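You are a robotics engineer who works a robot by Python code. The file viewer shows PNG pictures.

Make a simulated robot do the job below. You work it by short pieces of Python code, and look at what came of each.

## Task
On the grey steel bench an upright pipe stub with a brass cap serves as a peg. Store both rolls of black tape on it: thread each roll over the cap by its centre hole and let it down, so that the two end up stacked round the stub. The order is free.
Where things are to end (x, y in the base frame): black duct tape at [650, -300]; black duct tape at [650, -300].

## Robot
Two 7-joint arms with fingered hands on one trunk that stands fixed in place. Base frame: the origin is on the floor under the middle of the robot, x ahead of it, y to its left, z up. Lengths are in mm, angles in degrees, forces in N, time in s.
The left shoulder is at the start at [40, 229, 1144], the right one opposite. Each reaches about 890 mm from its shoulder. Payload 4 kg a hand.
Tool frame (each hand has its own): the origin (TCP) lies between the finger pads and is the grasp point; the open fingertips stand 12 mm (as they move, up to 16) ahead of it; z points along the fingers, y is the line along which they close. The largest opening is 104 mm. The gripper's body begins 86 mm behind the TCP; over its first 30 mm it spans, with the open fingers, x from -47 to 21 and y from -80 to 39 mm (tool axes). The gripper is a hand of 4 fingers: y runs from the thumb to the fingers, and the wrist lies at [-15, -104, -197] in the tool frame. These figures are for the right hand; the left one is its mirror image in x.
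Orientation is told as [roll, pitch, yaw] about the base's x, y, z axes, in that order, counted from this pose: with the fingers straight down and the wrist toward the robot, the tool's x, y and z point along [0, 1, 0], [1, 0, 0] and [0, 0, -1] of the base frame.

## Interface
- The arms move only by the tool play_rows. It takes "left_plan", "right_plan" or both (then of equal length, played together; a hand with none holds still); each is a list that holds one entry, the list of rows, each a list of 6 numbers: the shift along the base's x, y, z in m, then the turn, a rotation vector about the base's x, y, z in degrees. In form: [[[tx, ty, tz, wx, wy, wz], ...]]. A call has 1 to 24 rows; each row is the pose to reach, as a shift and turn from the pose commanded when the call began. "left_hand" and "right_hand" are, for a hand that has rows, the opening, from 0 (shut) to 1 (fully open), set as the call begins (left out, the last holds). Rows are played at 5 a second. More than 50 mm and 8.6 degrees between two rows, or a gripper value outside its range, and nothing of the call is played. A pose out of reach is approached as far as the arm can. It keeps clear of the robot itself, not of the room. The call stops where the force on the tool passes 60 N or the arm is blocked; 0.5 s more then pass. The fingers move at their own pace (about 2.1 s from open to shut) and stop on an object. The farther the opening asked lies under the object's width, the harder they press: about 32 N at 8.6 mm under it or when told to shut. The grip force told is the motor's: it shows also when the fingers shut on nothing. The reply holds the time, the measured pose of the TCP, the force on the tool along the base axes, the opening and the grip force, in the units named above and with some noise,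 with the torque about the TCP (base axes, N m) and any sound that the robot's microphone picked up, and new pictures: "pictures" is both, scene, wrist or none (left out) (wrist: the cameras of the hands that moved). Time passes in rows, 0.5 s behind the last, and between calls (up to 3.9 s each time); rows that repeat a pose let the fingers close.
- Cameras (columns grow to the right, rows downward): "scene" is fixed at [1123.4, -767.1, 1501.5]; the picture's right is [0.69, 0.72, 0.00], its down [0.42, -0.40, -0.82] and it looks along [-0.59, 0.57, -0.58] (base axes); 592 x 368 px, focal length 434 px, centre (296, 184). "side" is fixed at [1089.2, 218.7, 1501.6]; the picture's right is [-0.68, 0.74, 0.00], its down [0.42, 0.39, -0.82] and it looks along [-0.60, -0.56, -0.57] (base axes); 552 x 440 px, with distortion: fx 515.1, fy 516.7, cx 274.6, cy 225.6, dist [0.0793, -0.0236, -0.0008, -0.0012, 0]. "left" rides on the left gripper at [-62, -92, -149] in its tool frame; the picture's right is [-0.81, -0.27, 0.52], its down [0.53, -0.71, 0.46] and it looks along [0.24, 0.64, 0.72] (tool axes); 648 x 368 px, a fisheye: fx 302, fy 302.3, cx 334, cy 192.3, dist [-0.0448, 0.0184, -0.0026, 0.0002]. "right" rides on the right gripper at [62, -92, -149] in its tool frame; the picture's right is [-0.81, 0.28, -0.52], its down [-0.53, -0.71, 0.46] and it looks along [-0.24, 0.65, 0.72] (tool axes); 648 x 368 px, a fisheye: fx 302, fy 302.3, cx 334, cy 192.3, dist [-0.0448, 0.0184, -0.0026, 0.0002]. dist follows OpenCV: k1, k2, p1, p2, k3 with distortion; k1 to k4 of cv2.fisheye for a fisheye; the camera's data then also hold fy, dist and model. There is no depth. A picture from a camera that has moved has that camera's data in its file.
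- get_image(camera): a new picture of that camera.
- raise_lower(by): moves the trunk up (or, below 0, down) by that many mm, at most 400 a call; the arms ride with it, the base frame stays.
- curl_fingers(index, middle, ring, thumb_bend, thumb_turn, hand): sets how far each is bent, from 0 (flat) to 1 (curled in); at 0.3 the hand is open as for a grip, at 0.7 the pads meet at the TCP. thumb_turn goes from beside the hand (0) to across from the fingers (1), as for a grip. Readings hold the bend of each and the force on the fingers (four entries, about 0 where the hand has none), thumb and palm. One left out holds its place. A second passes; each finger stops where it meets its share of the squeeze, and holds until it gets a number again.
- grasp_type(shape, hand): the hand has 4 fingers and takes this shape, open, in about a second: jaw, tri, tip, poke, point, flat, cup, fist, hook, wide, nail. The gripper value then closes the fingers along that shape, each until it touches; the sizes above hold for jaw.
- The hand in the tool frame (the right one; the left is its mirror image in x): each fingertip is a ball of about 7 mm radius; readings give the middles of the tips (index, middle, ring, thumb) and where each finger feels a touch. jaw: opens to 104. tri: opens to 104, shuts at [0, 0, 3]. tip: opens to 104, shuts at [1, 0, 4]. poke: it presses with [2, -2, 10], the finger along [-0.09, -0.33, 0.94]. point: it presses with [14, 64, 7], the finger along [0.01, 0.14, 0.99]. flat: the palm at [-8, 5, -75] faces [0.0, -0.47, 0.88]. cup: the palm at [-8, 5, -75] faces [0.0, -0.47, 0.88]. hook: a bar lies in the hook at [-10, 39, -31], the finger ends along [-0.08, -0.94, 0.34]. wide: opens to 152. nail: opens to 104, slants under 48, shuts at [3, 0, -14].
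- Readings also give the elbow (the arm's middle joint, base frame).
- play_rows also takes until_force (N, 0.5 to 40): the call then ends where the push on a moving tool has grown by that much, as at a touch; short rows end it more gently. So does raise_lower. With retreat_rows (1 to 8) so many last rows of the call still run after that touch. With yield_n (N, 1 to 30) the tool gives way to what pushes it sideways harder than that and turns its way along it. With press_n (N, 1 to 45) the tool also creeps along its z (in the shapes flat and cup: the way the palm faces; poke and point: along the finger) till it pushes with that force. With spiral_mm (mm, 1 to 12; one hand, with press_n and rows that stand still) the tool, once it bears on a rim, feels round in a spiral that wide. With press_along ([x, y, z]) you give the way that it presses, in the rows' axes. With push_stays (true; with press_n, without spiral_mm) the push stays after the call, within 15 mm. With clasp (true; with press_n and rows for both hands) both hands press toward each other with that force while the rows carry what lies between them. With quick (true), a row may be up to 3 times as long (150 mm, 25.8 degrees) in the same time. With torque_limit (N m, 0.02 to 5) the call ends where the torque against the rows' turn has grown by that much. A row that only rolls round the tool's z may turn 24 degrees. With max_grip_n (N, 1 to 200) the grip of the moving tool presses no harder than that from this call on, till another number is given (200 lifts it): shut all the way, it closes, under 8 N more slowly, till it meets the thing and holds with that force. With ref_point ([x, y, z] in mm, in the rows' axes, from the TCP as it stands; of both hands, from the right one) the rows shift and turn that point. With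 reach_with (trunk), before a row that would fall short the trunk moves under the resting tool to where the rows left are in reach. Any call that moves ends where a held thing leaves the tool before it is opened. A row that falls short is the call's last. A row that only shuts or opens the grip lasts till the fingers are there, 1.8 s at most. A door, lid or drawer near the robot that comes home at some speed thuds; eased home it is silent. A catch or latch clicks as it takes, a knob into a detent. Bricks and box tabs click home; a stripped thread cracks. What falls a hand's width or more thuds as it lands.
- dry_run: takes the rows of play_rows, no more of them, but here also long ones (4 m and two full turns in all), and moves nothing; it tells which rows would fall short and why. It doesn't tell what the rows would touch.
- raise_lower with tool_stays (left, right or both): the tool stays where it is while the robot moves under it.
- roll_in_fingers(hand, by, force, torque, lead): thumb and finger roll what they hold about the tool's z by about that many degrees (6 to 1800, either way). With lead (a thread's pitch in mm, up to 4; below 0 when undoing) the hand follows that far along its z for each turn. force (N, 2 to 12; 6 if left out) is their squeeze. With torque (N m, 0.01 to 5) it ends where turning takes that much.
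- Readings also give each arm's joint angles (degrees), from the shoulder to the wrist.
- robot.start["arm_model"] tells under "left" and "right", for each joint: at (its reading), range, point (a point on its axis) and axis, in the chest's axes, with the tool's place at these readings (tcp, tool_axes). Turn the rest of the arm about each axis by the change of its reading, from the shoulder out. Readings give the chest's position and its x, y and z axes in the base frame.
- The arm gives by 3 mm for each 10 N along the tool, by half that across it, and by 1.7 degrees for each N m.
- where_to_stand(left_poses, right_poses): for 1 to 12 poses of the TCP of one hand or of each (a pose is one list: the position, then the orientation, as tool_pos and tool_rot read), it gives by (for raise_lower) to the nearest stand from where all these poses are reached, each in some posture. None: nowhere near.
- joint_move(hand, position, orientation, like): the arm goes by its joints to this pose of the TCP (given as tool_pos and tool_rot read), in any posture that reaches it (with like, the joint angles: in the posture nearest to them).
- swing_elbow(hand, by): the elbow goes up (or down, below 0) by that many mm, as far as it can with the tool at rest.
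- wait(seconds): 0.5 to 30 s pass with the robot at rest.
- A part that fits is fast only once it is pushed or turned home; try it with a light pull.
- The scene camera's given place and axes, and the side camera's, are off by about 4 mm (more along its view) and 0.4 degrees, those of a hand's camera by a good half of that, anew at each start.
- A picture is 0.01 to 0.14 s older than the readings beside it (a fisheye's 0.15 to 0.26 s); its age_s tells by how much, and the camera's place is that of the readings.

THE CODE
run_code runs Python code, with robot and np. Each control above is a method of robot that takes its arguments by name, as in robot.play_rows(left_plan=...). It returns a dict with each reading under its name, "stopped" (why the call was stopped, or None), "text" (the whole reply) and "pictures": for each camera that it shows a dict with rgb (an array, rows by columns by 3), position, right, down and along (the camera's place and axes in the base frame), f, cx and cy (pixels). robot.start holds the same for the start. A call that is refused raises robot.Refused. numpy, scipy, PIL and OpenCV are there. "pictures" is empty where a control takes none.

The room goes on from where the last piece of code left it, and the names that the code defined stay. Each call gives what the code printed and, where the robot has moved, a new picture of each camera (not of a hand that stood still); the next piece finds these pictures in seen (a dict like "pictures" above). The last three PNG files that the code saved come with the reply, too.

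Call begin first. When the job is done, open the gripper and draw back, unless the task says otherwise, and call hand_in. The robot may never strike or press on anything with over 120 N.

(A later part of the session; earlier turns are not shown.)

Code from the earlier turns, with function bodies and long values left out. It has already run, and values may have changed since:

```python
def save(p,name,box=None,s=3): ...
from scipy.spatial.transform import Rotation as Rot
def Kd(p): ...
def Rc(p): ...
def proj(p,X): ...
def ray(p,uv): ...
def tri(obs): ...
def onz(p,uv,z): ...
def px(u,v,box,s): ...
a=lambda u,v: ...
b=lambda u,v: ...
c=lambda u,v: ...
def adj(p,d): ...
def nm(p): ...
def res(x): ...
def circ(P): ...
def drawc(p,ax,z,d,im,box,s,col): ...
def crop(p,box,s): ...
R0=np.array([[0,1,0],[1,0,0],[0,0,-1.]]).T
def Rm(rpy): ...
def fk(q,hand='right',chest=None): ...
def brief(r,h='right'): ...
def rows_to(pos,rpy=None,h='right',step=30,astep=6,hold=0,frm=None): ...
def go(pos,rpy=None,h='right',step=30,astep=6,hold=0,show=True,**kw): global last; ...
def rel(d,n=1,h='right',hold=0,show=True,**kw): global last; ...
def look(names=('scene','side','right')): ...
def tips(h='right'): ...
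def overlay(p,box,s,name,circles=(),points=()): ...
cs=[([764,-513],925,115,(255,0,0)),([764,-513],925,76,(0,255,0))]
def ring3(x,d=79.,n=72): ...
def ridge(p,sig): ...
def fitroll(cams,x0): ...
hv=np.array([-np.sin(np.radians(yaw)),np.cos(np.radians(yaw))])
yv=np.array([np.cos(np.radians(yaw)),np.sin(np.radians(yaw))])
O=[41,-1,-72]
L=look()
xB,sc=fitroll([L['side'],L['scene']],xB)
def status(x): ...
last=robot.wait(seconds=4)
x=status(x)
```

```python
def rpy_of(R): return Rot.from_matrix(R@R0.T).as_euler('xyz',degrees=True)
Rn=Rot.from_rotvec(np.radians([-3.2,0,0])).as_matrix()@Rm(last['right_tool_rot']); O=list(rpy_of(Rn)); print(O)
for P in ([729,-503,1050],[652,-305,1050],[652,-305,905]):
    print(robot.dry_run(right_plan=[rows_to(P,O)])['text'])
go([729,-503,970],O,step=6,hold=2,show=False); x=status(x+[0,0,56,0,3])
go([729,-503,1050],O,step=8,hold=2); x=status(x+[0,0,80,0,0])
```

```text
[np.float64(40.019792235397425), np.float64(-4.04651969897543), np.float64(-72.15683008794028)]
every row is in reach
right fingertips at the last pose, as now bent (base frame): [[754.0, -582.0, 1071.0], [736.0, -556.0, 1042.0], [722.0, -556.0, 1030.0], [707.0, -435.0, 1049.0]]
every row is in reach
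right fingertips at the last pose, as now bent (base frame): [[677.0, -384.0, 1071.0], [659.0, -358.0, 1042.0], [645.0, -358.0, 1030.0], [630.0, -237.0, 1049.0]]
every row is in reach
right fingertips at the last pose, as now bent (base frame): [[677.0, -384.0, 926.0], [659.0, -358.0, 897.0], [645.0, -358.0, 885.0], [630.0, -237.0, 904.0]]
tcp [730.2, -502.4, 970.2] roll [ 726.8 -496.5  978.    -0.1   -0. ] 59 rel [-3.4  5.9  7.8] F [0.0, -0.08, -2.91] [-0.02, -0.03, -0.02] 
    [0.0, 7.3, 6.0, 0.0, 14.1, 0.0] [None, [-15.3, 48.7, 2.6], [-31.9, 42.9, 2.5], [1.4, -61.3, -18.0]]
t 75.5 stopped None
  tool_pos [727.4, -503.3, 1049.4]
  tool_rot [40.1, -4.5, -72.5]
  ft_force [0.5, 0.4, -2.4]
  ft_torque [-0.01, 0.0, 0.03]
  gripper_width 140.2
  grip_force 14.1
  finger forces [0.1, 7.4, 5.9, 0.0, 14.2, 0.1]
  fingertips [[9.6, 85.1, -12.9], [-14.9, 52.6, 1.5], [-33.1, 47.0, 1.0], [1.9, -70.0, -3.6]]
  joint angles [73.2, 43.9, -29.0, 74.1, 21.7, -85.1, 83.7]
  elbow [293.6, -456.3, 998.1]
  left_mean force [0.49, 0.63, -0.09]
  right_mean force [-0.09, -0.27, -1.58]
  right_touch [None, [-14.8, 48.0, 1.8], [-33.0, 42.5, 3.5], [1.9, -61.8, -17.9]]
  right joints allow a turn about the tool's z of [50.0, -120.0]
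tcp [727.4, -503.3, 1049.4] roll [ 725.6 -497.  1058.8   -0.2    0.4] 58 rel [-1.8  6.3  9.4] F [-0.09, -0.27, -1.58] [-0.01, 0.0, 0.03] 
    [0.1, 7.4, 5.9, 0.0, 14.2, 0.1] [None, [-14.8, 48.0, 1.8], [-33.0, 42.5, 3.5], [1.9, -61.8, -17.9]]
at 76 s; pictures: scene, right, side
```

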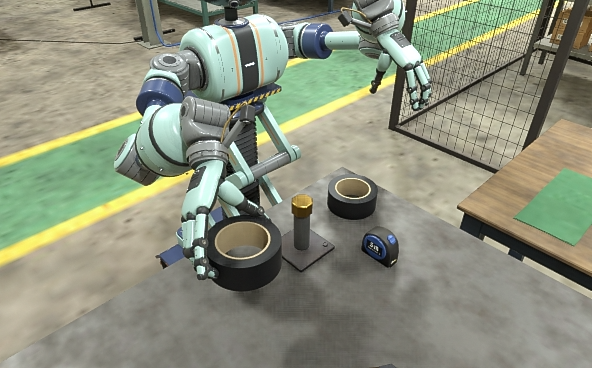

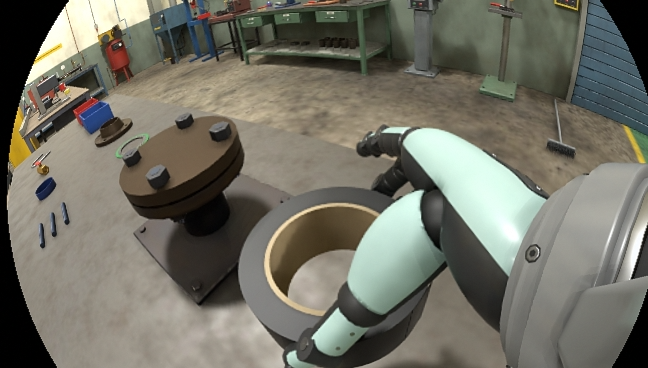

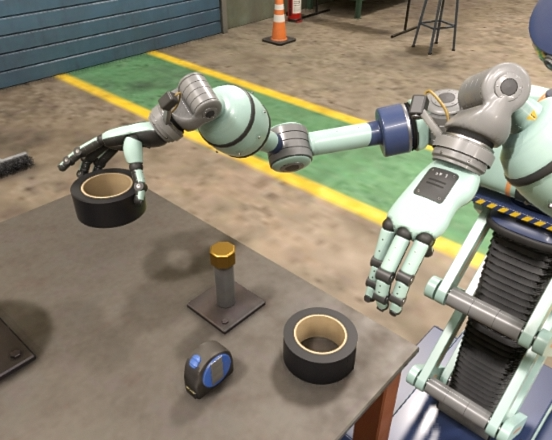

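```python
go([653,-306.5,1050],O,step=10,hold=3); x=status(np.array([651,-300,1058,0,0.]))
L=look(('side','scene','right','left'))
cs=[([651.3,-300.5],984,42,(255,0,0)),(x,x[2],76,(0,255,0))]
overlay(L['side'],(120,130,340,350),4,'a.png',cs)
overlay(L['scene'],(200,90,400,290),4,'b.png',cs)
overlay(L['right'],(200,100,500,368),3,'c.png',cs)
```

```text
Traceback (most recent call last):
  File "code25", line 2, in <module>
    go([653,-306.5,1050],O,step=10,hold=3); x=status(np.array([651,-300,1058,0,0.]))
    ~~^^^^^^^^^^^^^^^^^^^^^^^^^^^^^^^^^^^^
  File "code7", line 19, in go
    last=robot.play_rows(**{h+'_plan':[rows]},**kw)
Refused: the rows must be a list of 1 to 24 entries
at 76 s; pictures: none, as the robot has not moved
```

```python
go([653,-306.5,1050],O,step=10.5,hold=3); x=status(np.array([651,-300,1058,0,0.]))
L=look(('side','scene','right','left'))
cs=[([651.3,-300.5],984,42,(255,0,0)),(x,x[2],76,(0,255,0))]
overlay(L['side'],(120,130,340,350),4,'a.png',cs)
overlay(L['scene'],(200,90,400,290),4,'b.png',cs)
overlay(L['right'],(200,100,500,368),3,'c.png',cs)
```

```text
t 80.5 stopped None
  tool_pos [654.2, -306.4, 1049.8]
  tool_rot [40.1, -3.9, -72.0]
  ft_force [0.4, -0.4, -2.4]
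  ft_torque [0.02, -0.05, 0.01]
  gripper_width 140.2
  grip_force 13.9
  finger forces [0.0, 7.3, 6.1, 0.1, 14.0, 0.1]
  fingertips [[9.6, 85.1, -12.9], [-14.9, 52.6, 1.5], [-33.1, 47.0, 1.0], [1.9, -70.0, -3.6]]
  joint angles [68.6, 34.5, -33.3, 104.6, 15.1, -113.5, 101.2]
  elbow [321.4, -411.7, 967.9]
  left_mean force [0.02, 0.19, -0.21]
  right_mean force [0.05, 0.35, -2.4]
  right_touch [None, [-15.0, 48.2, 2.8], [-32.0, 42.3, 2.5], [1.5, -62.2, -18.1]]
  right joints allow a turn about the tool's z of [60.0, -270.0]
tcp [654.2, -306.4, 1049.8] roll [ 651.5 -300.1 1058.9   -0.8    0.2] 55 rel [-2.7  6.3  9.1] F [0.05, 0.35, -2.4] [0.02, -0.05, 0.01] 
    [0.0, 7.3, 6.1, 0.1, 14.0, 0.1] [None, [-15.0, 48.2, 2.8], [-32.0, 42.3, 2.5], [1.5, -62.2, -18.1]]
at 81 s; pictures: scene, right, side, a.png, b.png, c.png
```

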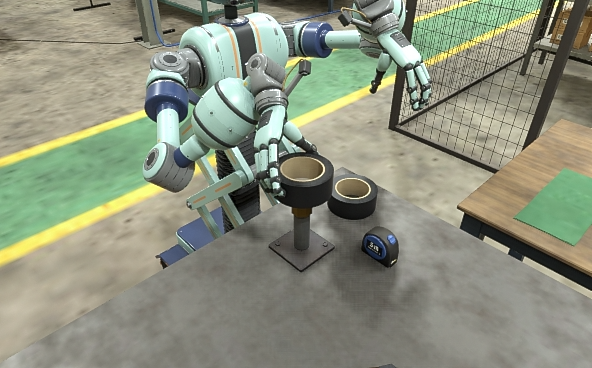

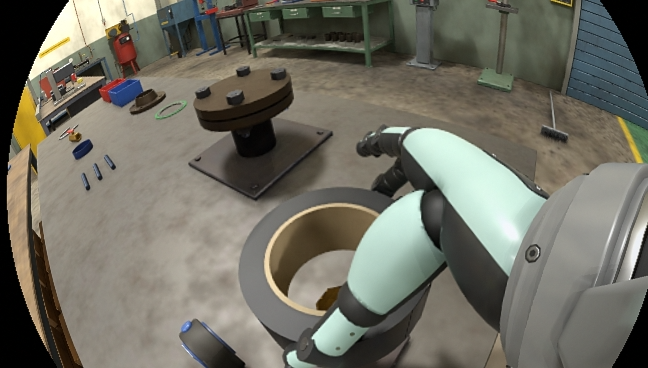

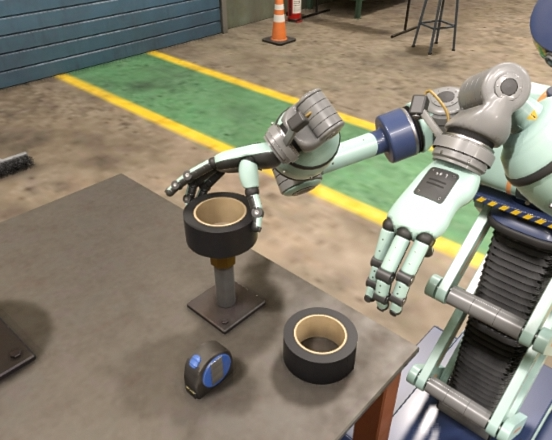

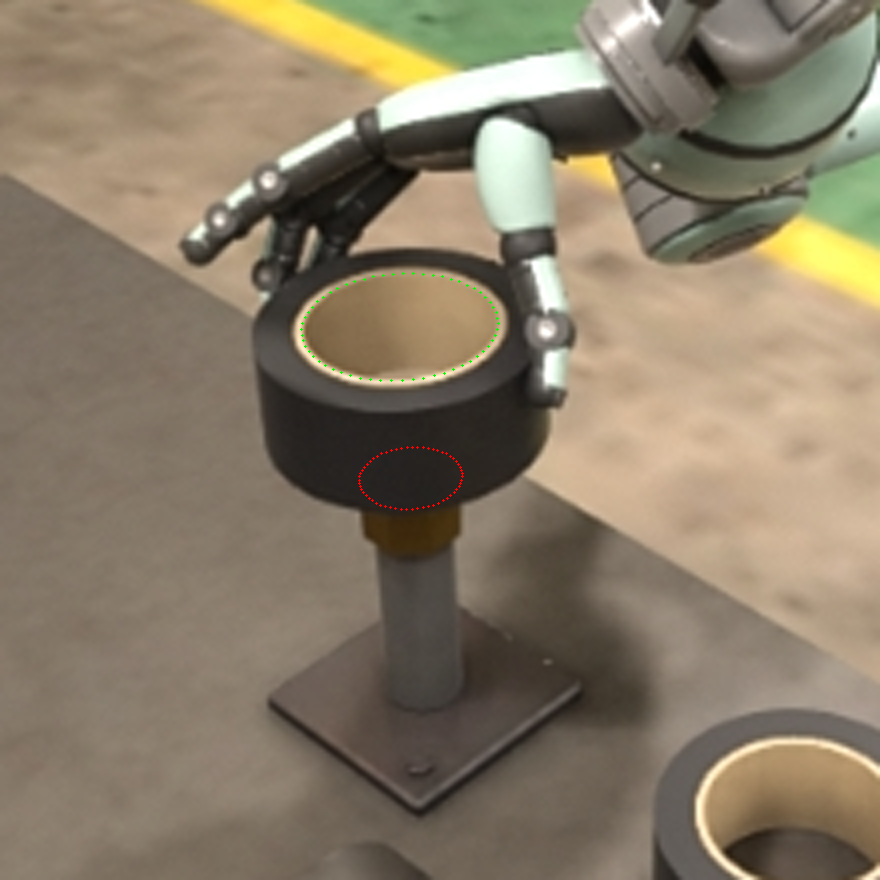

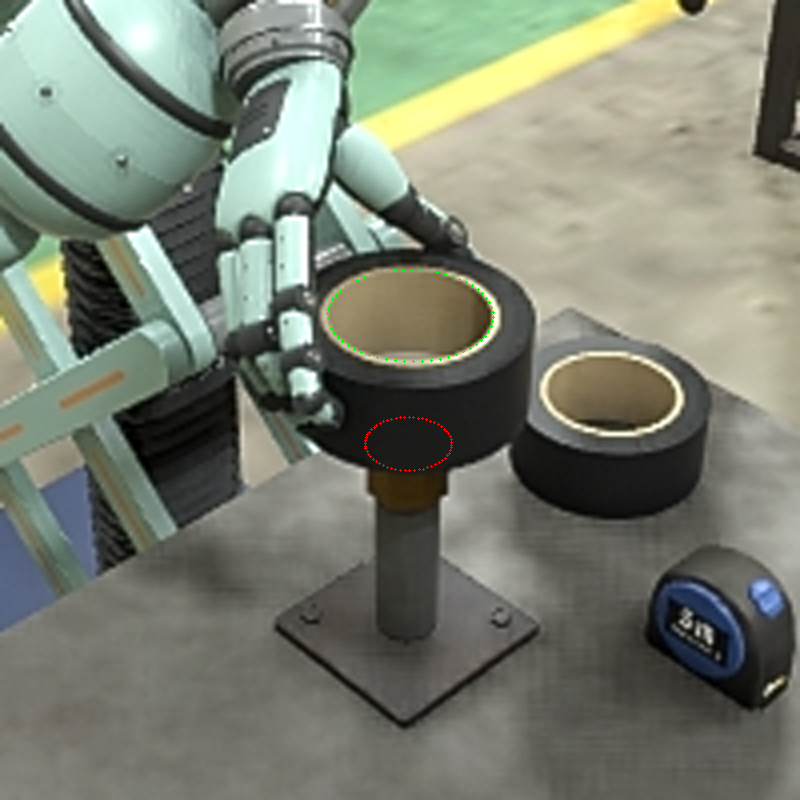

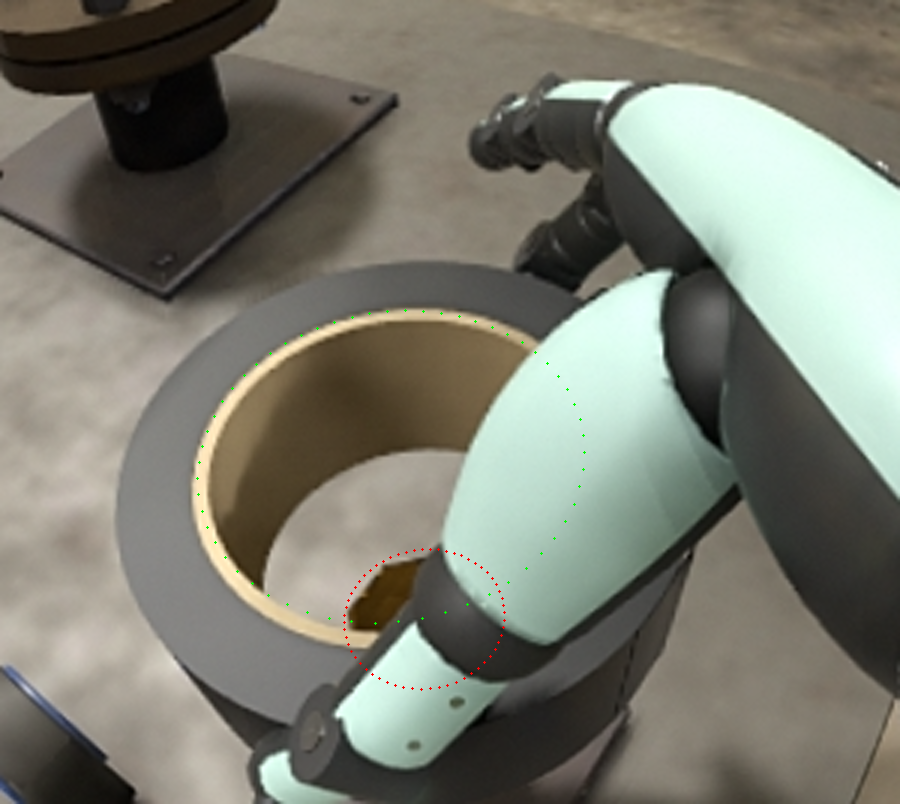

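```python
go([654,-306.5,990],O,step=5,hold=2,until_force=3); x=status(np.array([651,-300,999,0,0.]))
if last['stopped'] is None:
    go([654,-306.5,935],O,step=5,hold=2,until_force=3); x=status(np.array([651,-300,944,0,0.]))
L=look(('side','scene','right'))
cs=[([651.3,-300.5],984,42,(255,0,0)),(x,x[2],76,(0,255,0))]
overlay(L['side'],(120,150,340,370),4,'a.png',cs)
overlay(L['scene'],(200,110,400,310),4,'b.png',cs)
```

```text
t 83.5 stopped None
  tool_pos [653.3, -306.3, 988.8]
  tool_rot [40.2, -3.8, -72.0]
  ft_force [-0.8, -0.6, -2.8]
  ft_torque [-0.01, -0.01, 0.02]
  gripper_width 140.2
  grip_force 13.6
  finger forces [0.0, 7.3, 6.0, 0.0, 14.0, 0.0]
  fingertips [[9.6, 85.1, -12.9], [-14.9, 52.6, 1.5], [-33.1, 47.0, 1.0], [1.9, -70.0, -3.6]]
  joint angles [60.8, 36.7, -34.4, 107.9, 13.5, -109.1, 105.5]
  elbow [301.0, -420.1, 930.8]
  left_mean force [-0.03, -0.21, -0.03]
  right_mean force [-0.15, -0.11, -2.66]
  right_touch [None, [-15.0, 47.5, 1.5], [-32.0, 42.1, 3.0], [2.0, -61.5, -18.5]]
  right joints allow a turn about the tool's z of [60.0, -100.0]
tcp [653.3, -306.3, 988.8] roll [ 651.1 -299.6  998.1   -0.4   -0.2] 61 rel [-2.2  6.7  9.3] F [-0.15, -0.11, -2.66] [-0.01, -0.01, 0.02] 
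    [0.0, 7.3, 6.0, 0.0, 14.0, 0.0] [None, [-15.0, 47.5, 1.5], [-32.0, 42.1, 3.0], [2.0, -61.5, -18.5]]
t 86.3 stopped None
  tool_pos [653.7, -306.6, 934.8]
  tool_rot [39.7, -4.1, -72.0]
  ft_force [-0.6, -0.2, -2.4]
  ft_torque [0.0, 0.02, -0.04]
  gripper_width 140.2
  grip_force 13.8
  finger forces [0.1, 7.2, 5.9, 0.0, 14.0, 0.0]
  fingertips [[9.6, 85.1, -12.9], [-14.9, 52.6, 1.5], [-32.9, 45.8, 2.2], [1.9, -70.0, -3.6]]
  joint angles [54.8, 38.2, -36.0, 108.9, 11.3, -104.8, 108.9]
  elbow [286.1, -427.8, 903.7]
  left_mean force [-0.16, 0.24, -0.33]
  right_mean force [0.32, 0.16, -2.45]
  right_touch [None, [-15.1, 48.7, 1.3], [-32.0, 42.1, 2.8], [1.9, -61.9, -19.0]]
  right joints allow a turn about the tool's z of [20.0, -100.0]
tcp [653.7, -306.6, 934.8] roll [ 651.7 -299.9  945.     0.5   -0.1] 57 rel [-2.   6.7 10.2] F [0.32, 0.16, -2.45] [0.0, 0.02, -0.04] 
    [0.1, 7.2, 5.9, 0.0, 14.0, 0.0] [None, [-15.1, 48.7, 1.3], [-32.0, 42.1, 2.8], [1.9, -61.9, -19.0]]
at 86 s; pictures: scene, right, side, a.png, b.png
```

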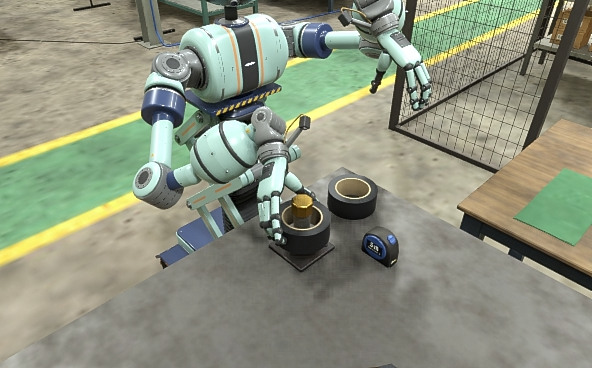

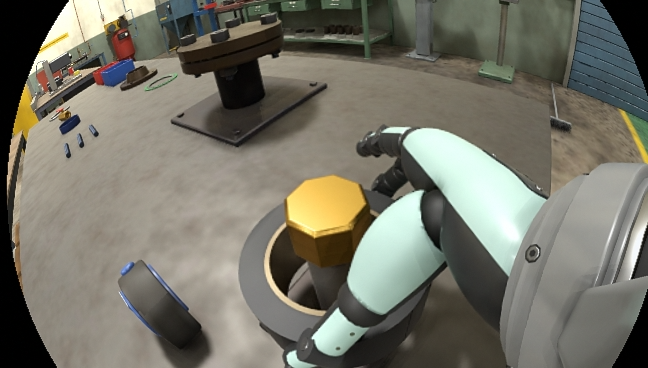

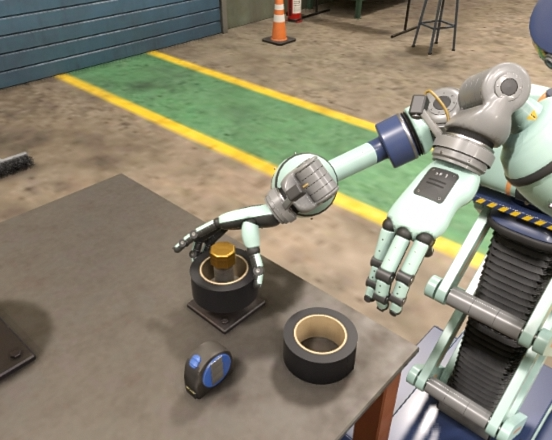

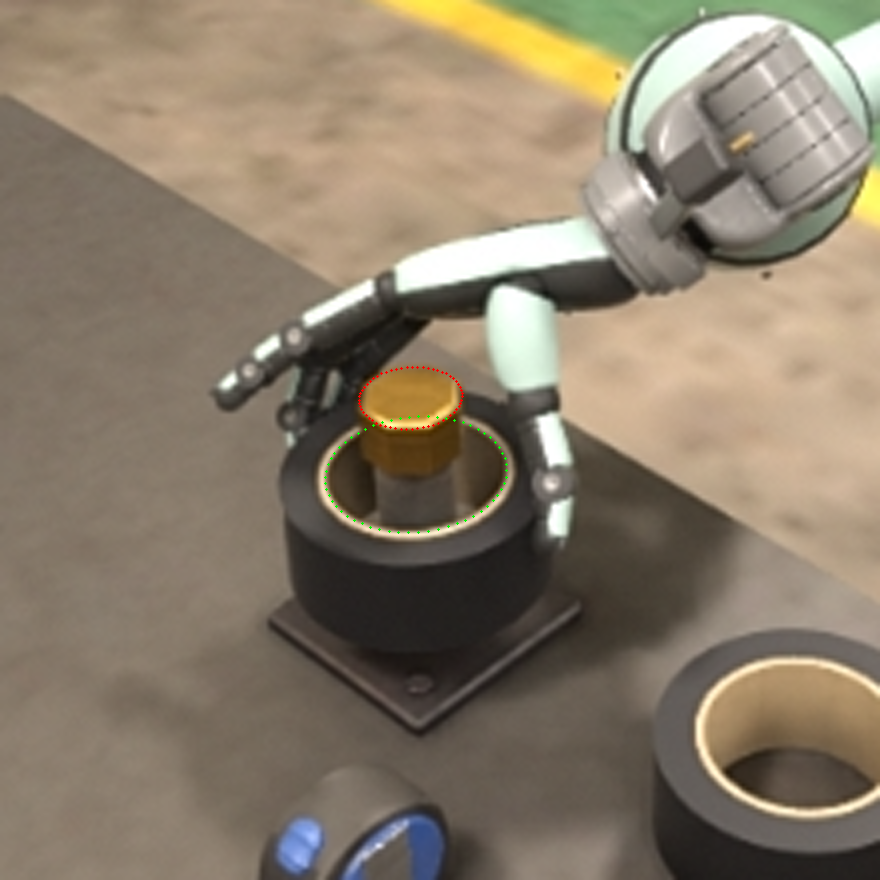

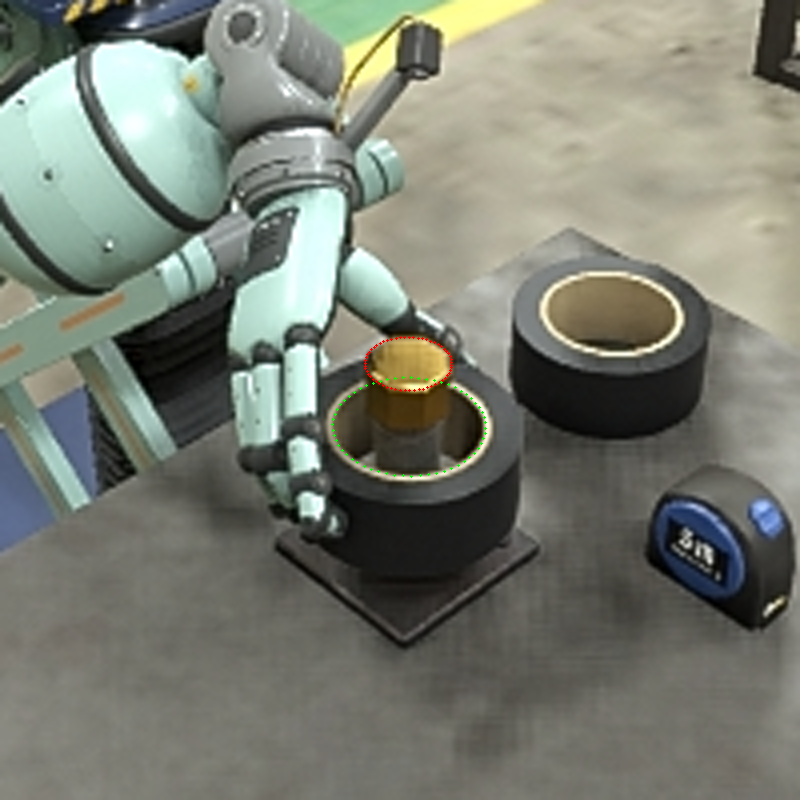

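```python
go([653.5,-306.7,900],O,step=2.5,hold=1,until_force=3); x=status(np.array([651,-300,916,0,0.]))
last=robot.wait(seconds=1); print(last['right_mean force'],last['right_ft_torque'],last['right_finger forces'])
L=look(('side','scene','right'))
cs=[([651.3,-300.5],984,42,(255,0,0)),(x,x[2],76,(0,255,0))]
overlay(L['side'],(120,150,340,370),4,'a.png',cs)
overlay(L['scene'],(200,110,400,310),4,'b.png',cs)
```

```text
t 89.7 stopped stopped in row 14 (right hand): the force on the tool changed by as much as was asked; the commanded pose now lies on the row's line, as far along as the tool got
  tool_pos [654.3, -305.9, 907.1]
  tool_rot [40.0, -3.9, -72.5]
  ft_force [-1.0, 0.1, -1.7]
  ft_torque [-0.03, -0.03, 0.02]
  gripper_width 140.1
  grip_force 13.0
  finger forces [0.0, 7.2, 5.8, 0.0, 13.7, 0.0]
  fingertips [[9.6, 85.1, -12.9], [-14.9, 52.6, 1.5], [-32.9, 45.8, 2.2], [1.9, -70.0, -3.6]]
  joint angles [50.9, 38.3, -36.3, 109.1, 9.0, -102.3, 111.0]
  elbow [273.1, -427.5, 887.1]
  right_touch [None, [-15.2, 48.9, 2.2], [-32.0, 41.9, 3.1], [3.0, -62.2, -18.2]]
  right joints allow a turn about the tool's z of [60.0, -100.0]
  stopped in row 14 (right hand) the force on the tool changed by as much as was asked; the commanded pose now lies on the row's line, as far along as the tool got
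tcp [654.3, -305.9, 907.1] roll [ 651.4 -300.1  915.5   -0.6   -0.2] 56 rel [-2.9  5.8  8.4] F None [-0.03, -0.03, 0.02] 
    [0.0, 7.2, 5.8, 0.0, 13.7, 0.0] [None, [-15.2, 48.9, 2.2], [-32.0, 41.9, 3.1], [3.0, -62.2, -18.2]]
[-0.06, -0.17, -1.63] [-0.03, 0.03, -0.02] [0.0, 7.2, 5.9, 0.0, 13.6, 0.0]
at 91 s; pictures: scene, right, side, a.png, b.png
```

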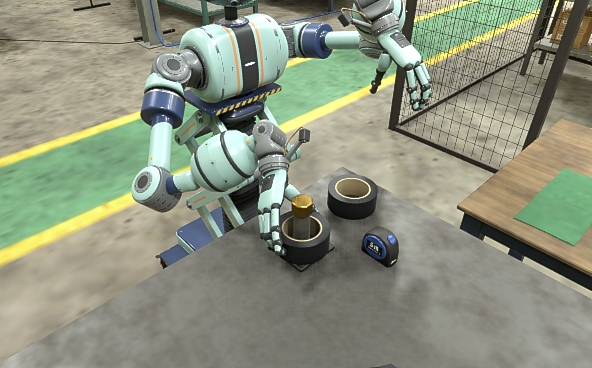

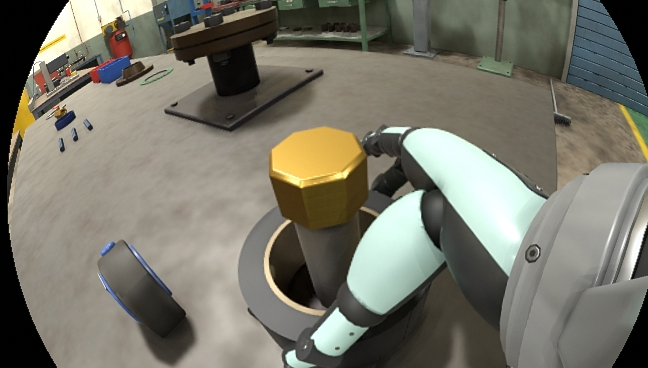

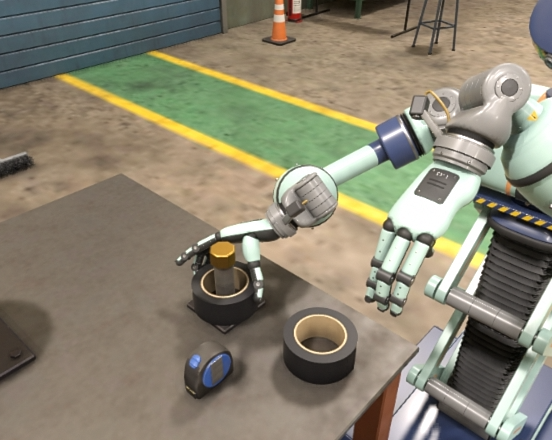

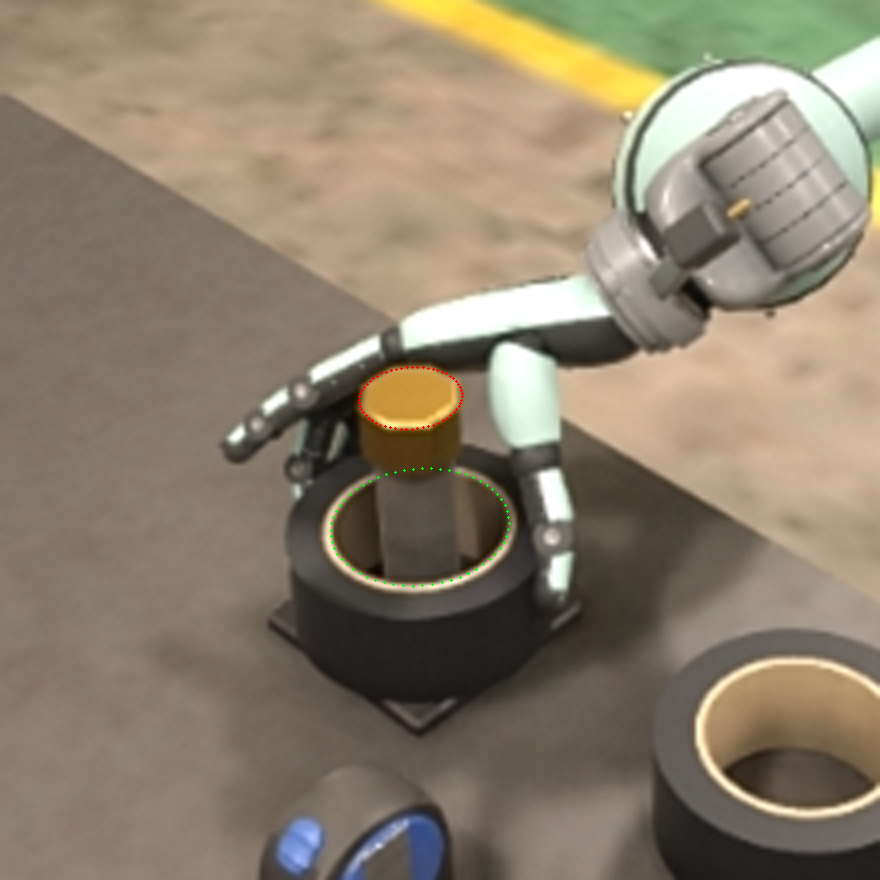

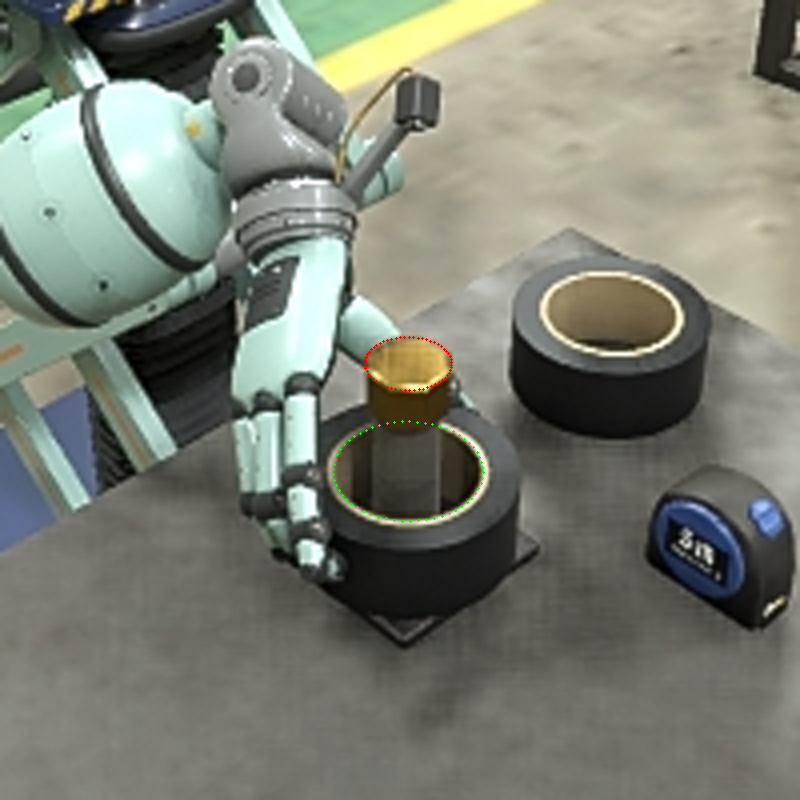

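```python
rel([0,0,-0.8],n=1,hold=1,show=False)
last=robot.curl_fingers(middle=0.12,ring=0.12,hand='right'); print(last['right_fingertips'],last['right_finger forces'])
d=-8*yv-4*hv
rel([d[0],d[1],0],n=4,hold=1,show=False); print(last['right_fingertips'],last['right_finger forces'])
rel([0,0,0],n=5,right_hand=1.0); x=status(x)
```

```text
[[9.6, 85.1, -12.9], [-15.6, 82.8, -4.7], [-38.2, 78.9, -8.9], [4.0, -72.2, -4.1]] [0.0, 0.0, 0.1, 0.0, 1.8, 0.0]
[[9.6, 85.1, -12.9], [-12.3, 89.2, -5.3], [-31.0, 83.8, -11.2], [2.9, -69.8, -3.1]] [0.1, 0.0, 0.1, 0.0, 0.0, 0.0]
t 95.8 stopped None
  tool_pos [647.1, -299.7, 904.5]
  tool_rot [40.1, -3.9, -72.5]
  ft_force [0.1, 0.1, -0.6]
  ft_torque [0.01, -0.02, 0.03]
  gripper_width 151.9
  grip_force 0.0
  finger forces [0.0, 0.0, 0.1, 0.1, 0.0, 0.1]
  fingertips [[6.5, 81.9, -13.7], [-10.9, 82.8, -12.9], [-27.7, 83.3, -17.0], [0.5, -84.2, -14.0]]
  joint angles [50.4, 38.0, -36.4, 110.5, 8.6, -103.5, 111.5]
  elbow [274.7, -428.5, 887.6]
  left_mean force [0.04, -0.18, 0.04]
  right_mean force [-0.29, -0.15, 0.14]
  right joints allow a turn about the tool's z of [60.0, -100.0]
tcp [647.1, -299.7, 904.5] roll [ 654.7 -306.6  915.5    0.1    0. ] 57 rel [ 7.6 -6.9 11. ] F [-0.29, -0.15, 0.14] [0.01, -0.02, 0.03] 
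    [0.0, 0.0, 0.1, 0.1, 0.0, 0.1] None
at 96 s; pictures: scene, right, side
```

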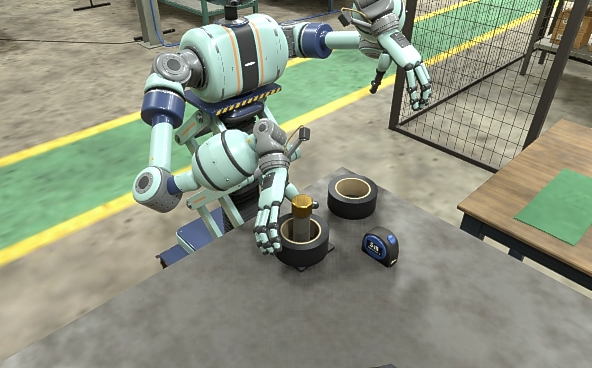

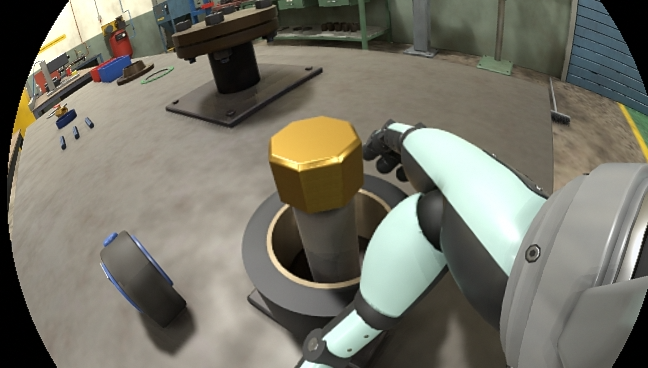

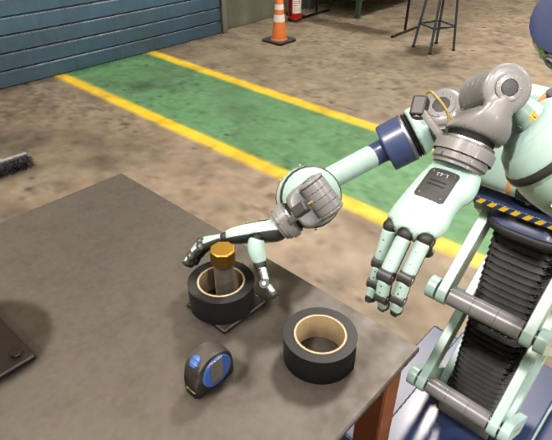

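```python
last=robot.curl_fingers(middle=0.27,hand='right'); print(last['right_fingertips'],last['right_finger forces']); x=status(x)
rel([0,0,0],n=5,right_hand=1.0,show=False)
d=-30*hv
rel([d[0],d[1],35],n=8,hold=1,until_force=4,show=False); print(last['stopped'])
go([625,-312,1030],[40,0,-60],step=12,astep=2,hold=1); x=status(x); x1=x.copy()
```

```text
[[6.5, 81.9, -13.7], [-12.3, 65.8, 1.5], [-27.7, 83.3, -17.0], [0.5, -84.2, -14.0]] [0.0, 0.0, 0.0, 0.0, 0.2, 0.0]
tcp [648.6, -298.4, 904.3] roll [ 653.1 -294.8  915.3   -0.6   -0. ] 58 rel [ 4.5  3.6 11. ] F [-0.01, -0.19, 0.03] [0.01, -0.01, 0.0] 
    [0.0, 0.0, 0.0, 0.0, 0.2, 0.0] None
None
t 103.2 stopped None
  tool_pos [626.0, -311.6, 1031.4]
  tool_rot [39.8, -0.1, -60.0]
  ft_force [-0.3, -0.2, -0.5]
  ft_torque [0.04, 0.0, -0.01]
  gripper_width 151.9
  grip_force 0.1
  finger forces [0.0, 0.0, 0.1, 0.0, 0.0, 0.0]
  fingertips [[6.7, 82.7, -14.8], [-10.6, 82.8, -13.0], [-26.4, 82.8, -16.7], [0.5, -84.2, -14.0]]
  joint angles [61.4, 41.0, -25.0, 111.4, 28.4, -107.5, 96.2]
  elbow [288.2, -444.8, 945.9]
  right joints allow a turn about the tool's z of [80.0, -250.0]
tcp [626.0, -311.6, 1031.4] roll [ 653.1 -294.7  915.3   -0.2   -0.2] 64 rel [  27.1   16.9 -116.1] F None [0.04, 0.0, -0.01] 
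    [0.0, 0.0, 0.1, 0.0, 0.0, 0.0] None
at 103 s; pictures: scene, right, side
```

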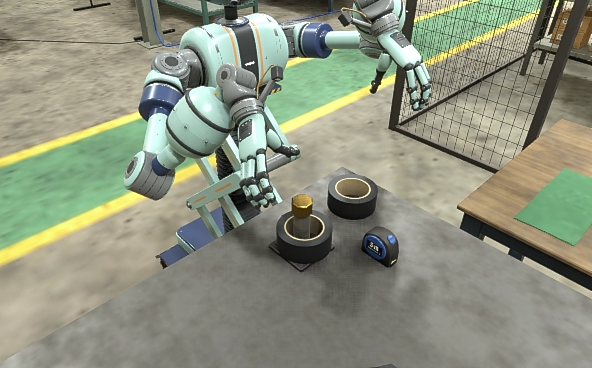

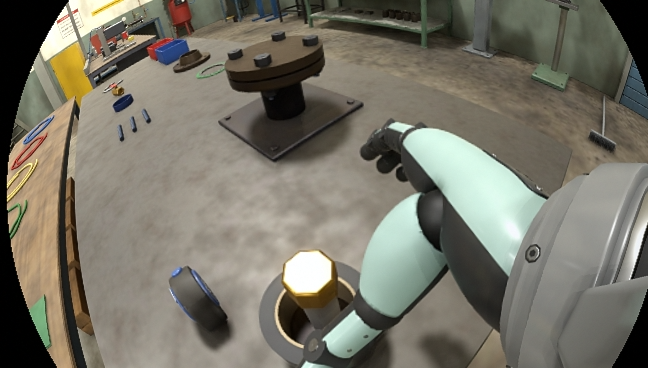

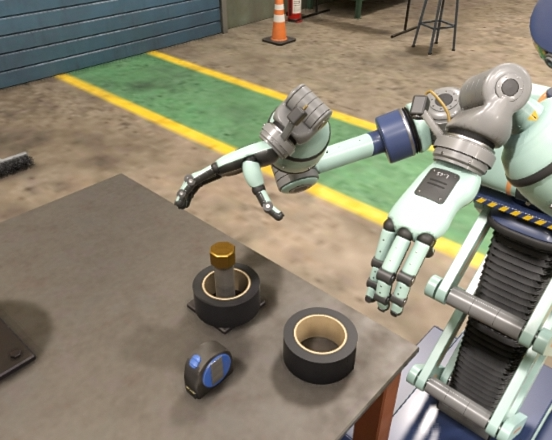

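```python
print(robot.dry_run(left_plan=[rows_to([520,300,1130],None,h='left')])['text'])
go([520,300,1130],None,h='left',step=25)
L=look(('side','scene')); xA,sc=fitroll([L['side'],L['scene']],[626,-110,905,0,0]); print(xA,sc)
def absrows(poses,h='right'):
    p0=np.array(last[h+'_tool_pos']); Ra=Rm(last[h+'_tool_rot'])
    return [[float(v) for v in np.r_[(np.array(P)-p0)/1000,np.degrees(Rot.from_matrix(Rm(o)@Ra.T).as_rotvec())]] for P,o in poses]
for yaw in (-15,-30,-45):
    o=[41,-1,yaw]
    print(yaw,robot.dry_run(right_plan=[absrows([([627,-110,1040],o),([627,-110,894],o),([627,-110,1050],o),([652,-300,1050],o),([652,-300,950],o)])])['text'])
```

```text
every row is in reach
left fingertips at the last pose, as now bent (base frame): [[576.0, 293.0, 1128.0], [577.0, 310.0, 1127.0], [578.0, 327.0, 1131.0], [459.0, 299.0, 1129.0]]
t 106.8 stopped None
  tool_pos [517.6, 300.6, 1131.3]
  tool_rot [0.1, 0.0, 0.2]
  ft_force [-0.7, 0.1, -0.5]
  ft_torque [0.04, -0.01, -0.03]
  gripper_width 103.8
  grip_force 0.1
  finger forces [0.0, 0.0, 0.0, 0.0, 0.0, 0.1]
  fingertips [[-6.4, 57.7, 2.8], [10.2, 58.9, 4.4], [28.4, 60.4, 0.4], [-0.6, -59.0, 2.5]]
  joint angles [107.5, 55.3, -60.8, 101.3, 80.9, -104.2, 42.0]
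  elbow [244.4, 496.2, 1124.4]
  left joints allow a turn about the tool's z of [110.0, -110.0]
[ 626.5 -110.5  905.2   -0.    -0.1] 65.4385696763851
-15 every row is in reach
right fingertips at the last pose, as now bent (base frame): [[729.0, -327.0, 966.0], [728.0, -338.0, 953.0], [724.0, -352.0, 946.0], [568.0, -288.0, 959.0]]
-30 every row is in reach
right fingertips at the last pose, as now bent (base frame): [[720.0, -346.0, 966.0], [715.0, -356.0, 953.0], [708.0, -369.0, 946.0], [574.0, -267.0, 959.0]]
-45 every row is in reach
right fingertips at the last pose, as now bent (base frame): [[706.0, -362.0, 966.0], [699.0, -371.0, 953.0], [688.0, -381.0, 946.0], [585.0, -248.0, 959.0]]
at 107 s; pictures: scene, left, side
```

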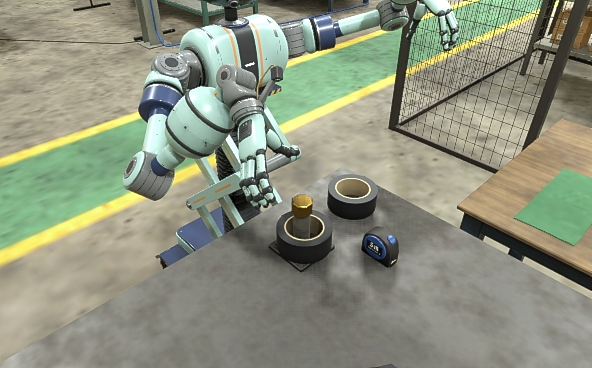

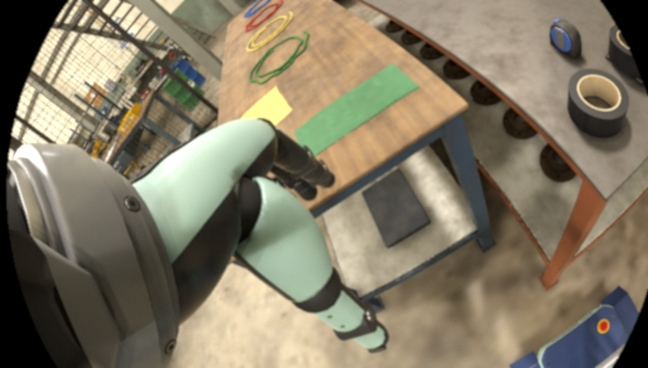

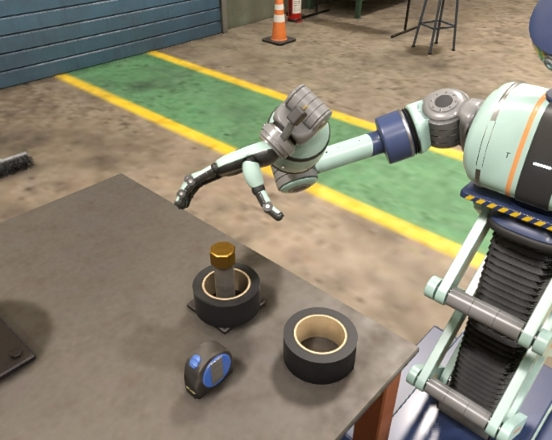

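```python
yaw=-30; hv=np.array([-np.sin(np.radians(yaw)),np.cos(np.radians(yaw))]); yv=np.array([np.cos(np.radians(yaw)),np.sin(np.radians(yaw))])
O=[41,-1,yaw]
go([620,-300,1050],[41,-1,-55],step=12,show=False)
xy=xA[:2]+1.5*hv-5*yv; print(xy)
go([xy[0],xy[1],1040],O,step=15,astep=3,show=False)
go([xy[0],xy[1],950],O,step=12,hold=2,show=False,right_hand=0.76)
last=robot.curl_fingers(index=0.1,middle=0.17,ring=0.17,hand='right'); brief(last); print(last['right_bend']); print(tips())
```

```text
[ 622.9 -106.7]
t 114.0 stopped None
  tool_pos [623.2, -107.4, 950.6]
  tool_rot [40.9, -1.1, -30.2]
  ft_force [-0.2, -0.3, 0.0]
  ft_torque [0.01, 0.03, -0.01]
  gripper_width 134.9
  grip_force 0.1
  finger forces [0.0, 0.0, 0.0, 0.0, 0.0, 0.0]
  fingertips [[9.7, 84.4, -11.4], [-11.8, 81.0, -2.3], [-28.5, 77.0, -7.0], [-0.2, -65.4, -1.4]]
  joint angles [54.9, 28.4, -35.3, 114.1, 29.8, -91.3, 90.2]
  elbow [309.4, -379.3, 890.4]
  left_mean force [0.03, 0.12, 0.02]
  right_mean force [0.17, -0.25, -0.23]
[0.1, 0.17, 0.17, 0.11, 1.0]
[[ 695.8 -149.8  967.2]
 [ 688.  -157.2  946.2]
 [ 676.8 -168.8  938.7]
 [ 566.1  -75.4  950.3]]
at 114 s; pictures: scene, right, side
```

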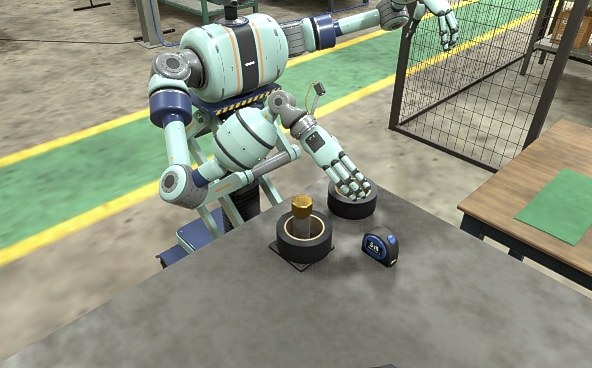

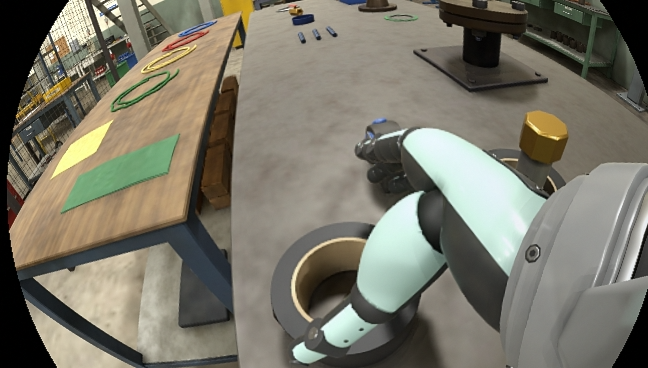

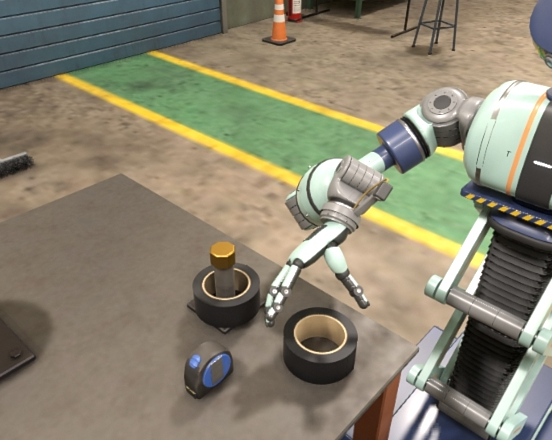

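```python
go([xy[0],xy[1],894.5],O,step=5,hold=3,until_force=4); print(tips())
xy2=xA[:2]+1.5*hv-1*yv
go([xy2[0],xy2[1],894.5],O,step=2,hold=3,show=False); print(last['right_tool_pos'],last.get('right_touch'))
last=robot.curl_fingers(middle=0.6,ring=0.6,hand='right'); brief(last); print(last['right_bend'])
x=status(xA)
```

```text
t 117.2 stopped None
  tool_pos [621.4, -107.0, 894.5]
  tool_rot [41.3, -1.0, -29.6]
  ft_force [-0.8, 0.3, 1.5]
  ft_torque [0.02, 0.04, 0.01]
  gripper_width 136.5
  grip_force 0.6
  finger forces [0.0, 0.0, 0.0, 0.1, 1.7, 0.0]
  fingertips [[9.7, 84.4, -11.4], [-11.8, 81.0, -2.3], [-28.5, 77.0, -7.0], [0.7, -66.6, -1.8]]
  joint angles [47.5, 29.5, -36.4, 114.7, 25.6, -84.7, 90.4]
  elbow [284.4, -382.5, 856.4]
  left_mean force [0.28, 0.14, 0.39]
  right_mean force [-1.22, -0.02, 1.11]
  right_touch [None, None, None, [-1.4, -51.0, -18.6]]
  right joints allow a turn about the tool's z of [100.0, -60.0]
[[ 694.4 -148.8  910.9]
 [ 686.8 -156.1  889.9]
 [ 675.7 -167.8  882.3]
 [ 563.1  -74.7  895.2]]
[626.1, -107.7, 895.1] [None, None, None, [-0.4, -50.3, -18.5]]
t 119.8 stopped None
  tool_pos [627.7, -108.6, 896.0]
  tool_rot [41.2, -1.4, -30.3]
  ft_force [1.3, -1.2, 1.7]
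  ft_torque [-0.17, -0.2, 0.0]
  gripper_width 141.3
  grip_force 11.7
  finger forces [0.0, 6.7, 6.2, 0.1, 10.9, 0.1]
  fingertips [[8.8, 85.2, -12.6], [-13.1, 52.9, 6.3], [-31.3, 49.1, 3.6], [1.9, -70.7, -3.8]]
  joint angles [47.9, 29.3, -36.6, 113.7, 24.9, -84.4, 90.2]
  elbow [287.4, -384.8, 858.2]
  left_mean force [0.06, -0.19, -0.15]
  right_mean force [0.31, -0.43, 1.01]
  right_touch [None, [-11.6, 48.8, 6.5], [-29.0, 45.9, 3.9], [3.1, -62.0, -18.6]]
[0.09, 0.34, 0.37, 0.02, 0.96]
tcp [627.7, -108.6, 896.0] roll [ 624.6 -105.4  906.     1.2   -1.6] 46 rel [-3.1  3.2 10. ] F [0.31, -0.43, 1.01] [-0.17, -0.2, 0.0] 
    [0.0, 6.7, 6.2, 0.1, 10.9, 0.1] [None, [-11.6, 48.8, 6.5], [-29.0, 45.9, 3.9], [3.1, -62.0, -18.6]]
at 120 s; pictures: scene, right, side
```

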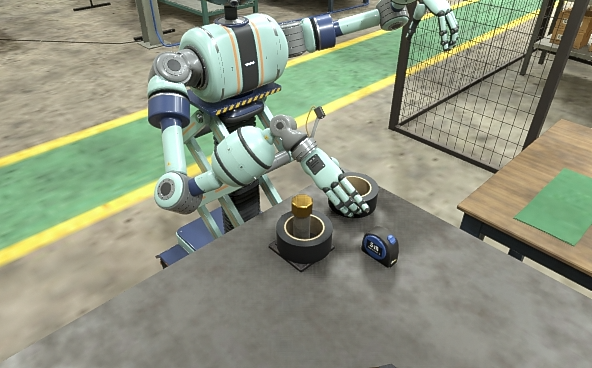

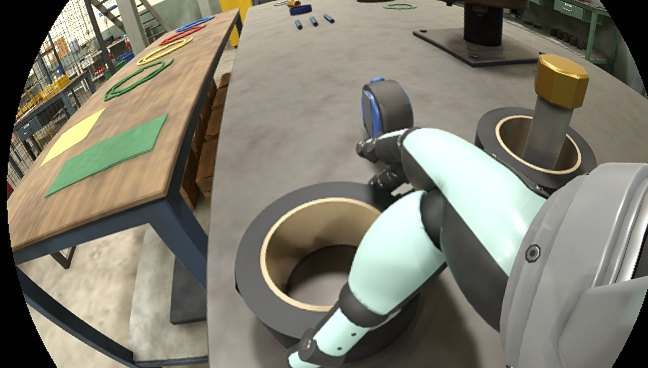

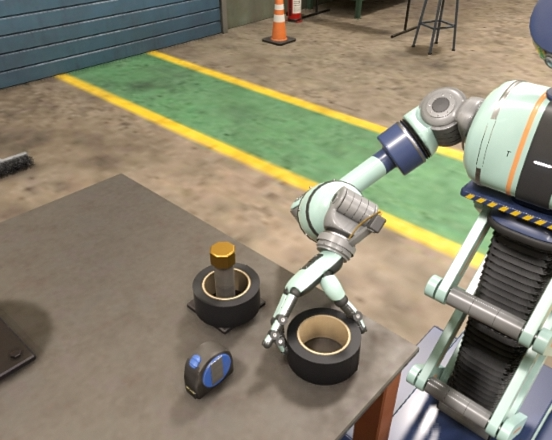

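```python
for k in range(3):
    rel([0,0,6],n=2,hold=2,show=False)
    x=status(x+[0,0,4,0,0])
last=robot.wait(seconds=4); x=status(x)
```

```text
tcp [627.1, -108.3, 899.3] roll [ 625.  -103.   909.8    2.5   -0.4] 47 rel [-2.1  5.3 10.5] F [-0.19, -0.1, -2.58] [-0.02, -0.01, 0.0] 
    [0.0, 6.5, 6.7, 0.1, 12.2, 0.1] [None, [-12.4, 47.6, 6.4], [-28.3, 44.3, 3.8], [3.5, -61.9, -18.0]]
tcp [628.3, -109.3, 905.8] roll [ 624.9 -103.7  916.8    2.7   -0.5] 47 rel [-3.4  5.6 11. ] F [-0.08, -0.2, -2.38] [0.0, -0.01, 0.0] 
    [0.1, 6.4, 6.6, 0.0, 12.1, 0.1] [None, [-12.5, 48.2, 5.7], [-27.9, 45.1, 3.7], [3.6, -62.3, -17.6]]
tcp [626.9, -108.6, 912.0] roll [ 624.9 -103.1  922.5    2.9   -0. ] 47 rel [-2.   5.5 10.5] F [-0.38, -0.41, -2.32] [-0.02, -0.02, -0.01] 
    [0.0, 6.4, 6.7, 0.1, 12.2, 0.0] [None, [-11.6, 48.0, 5.5], [-28.1, 44.4, 3.6], [4.0, -62.0, -17.9]]
tcp [627.0, -108.5, 912.1] roll [ 625.1 -103.   922.6    2.9   -0. ] 47 rel [-1.9  5.5 10.5] F [0.03, -0.04, -2.3] [0.0, -0.01, 0.01] 
    [0.0, 6.4, 6.5, 0.0, 12.2, 0.0] [None, [-12.6, 47.8, 6.0], [-28.2, 44.2, 4.1], [3.8, -61.2, -17.9]]
at 127 s; pictures: scene, right, side
```

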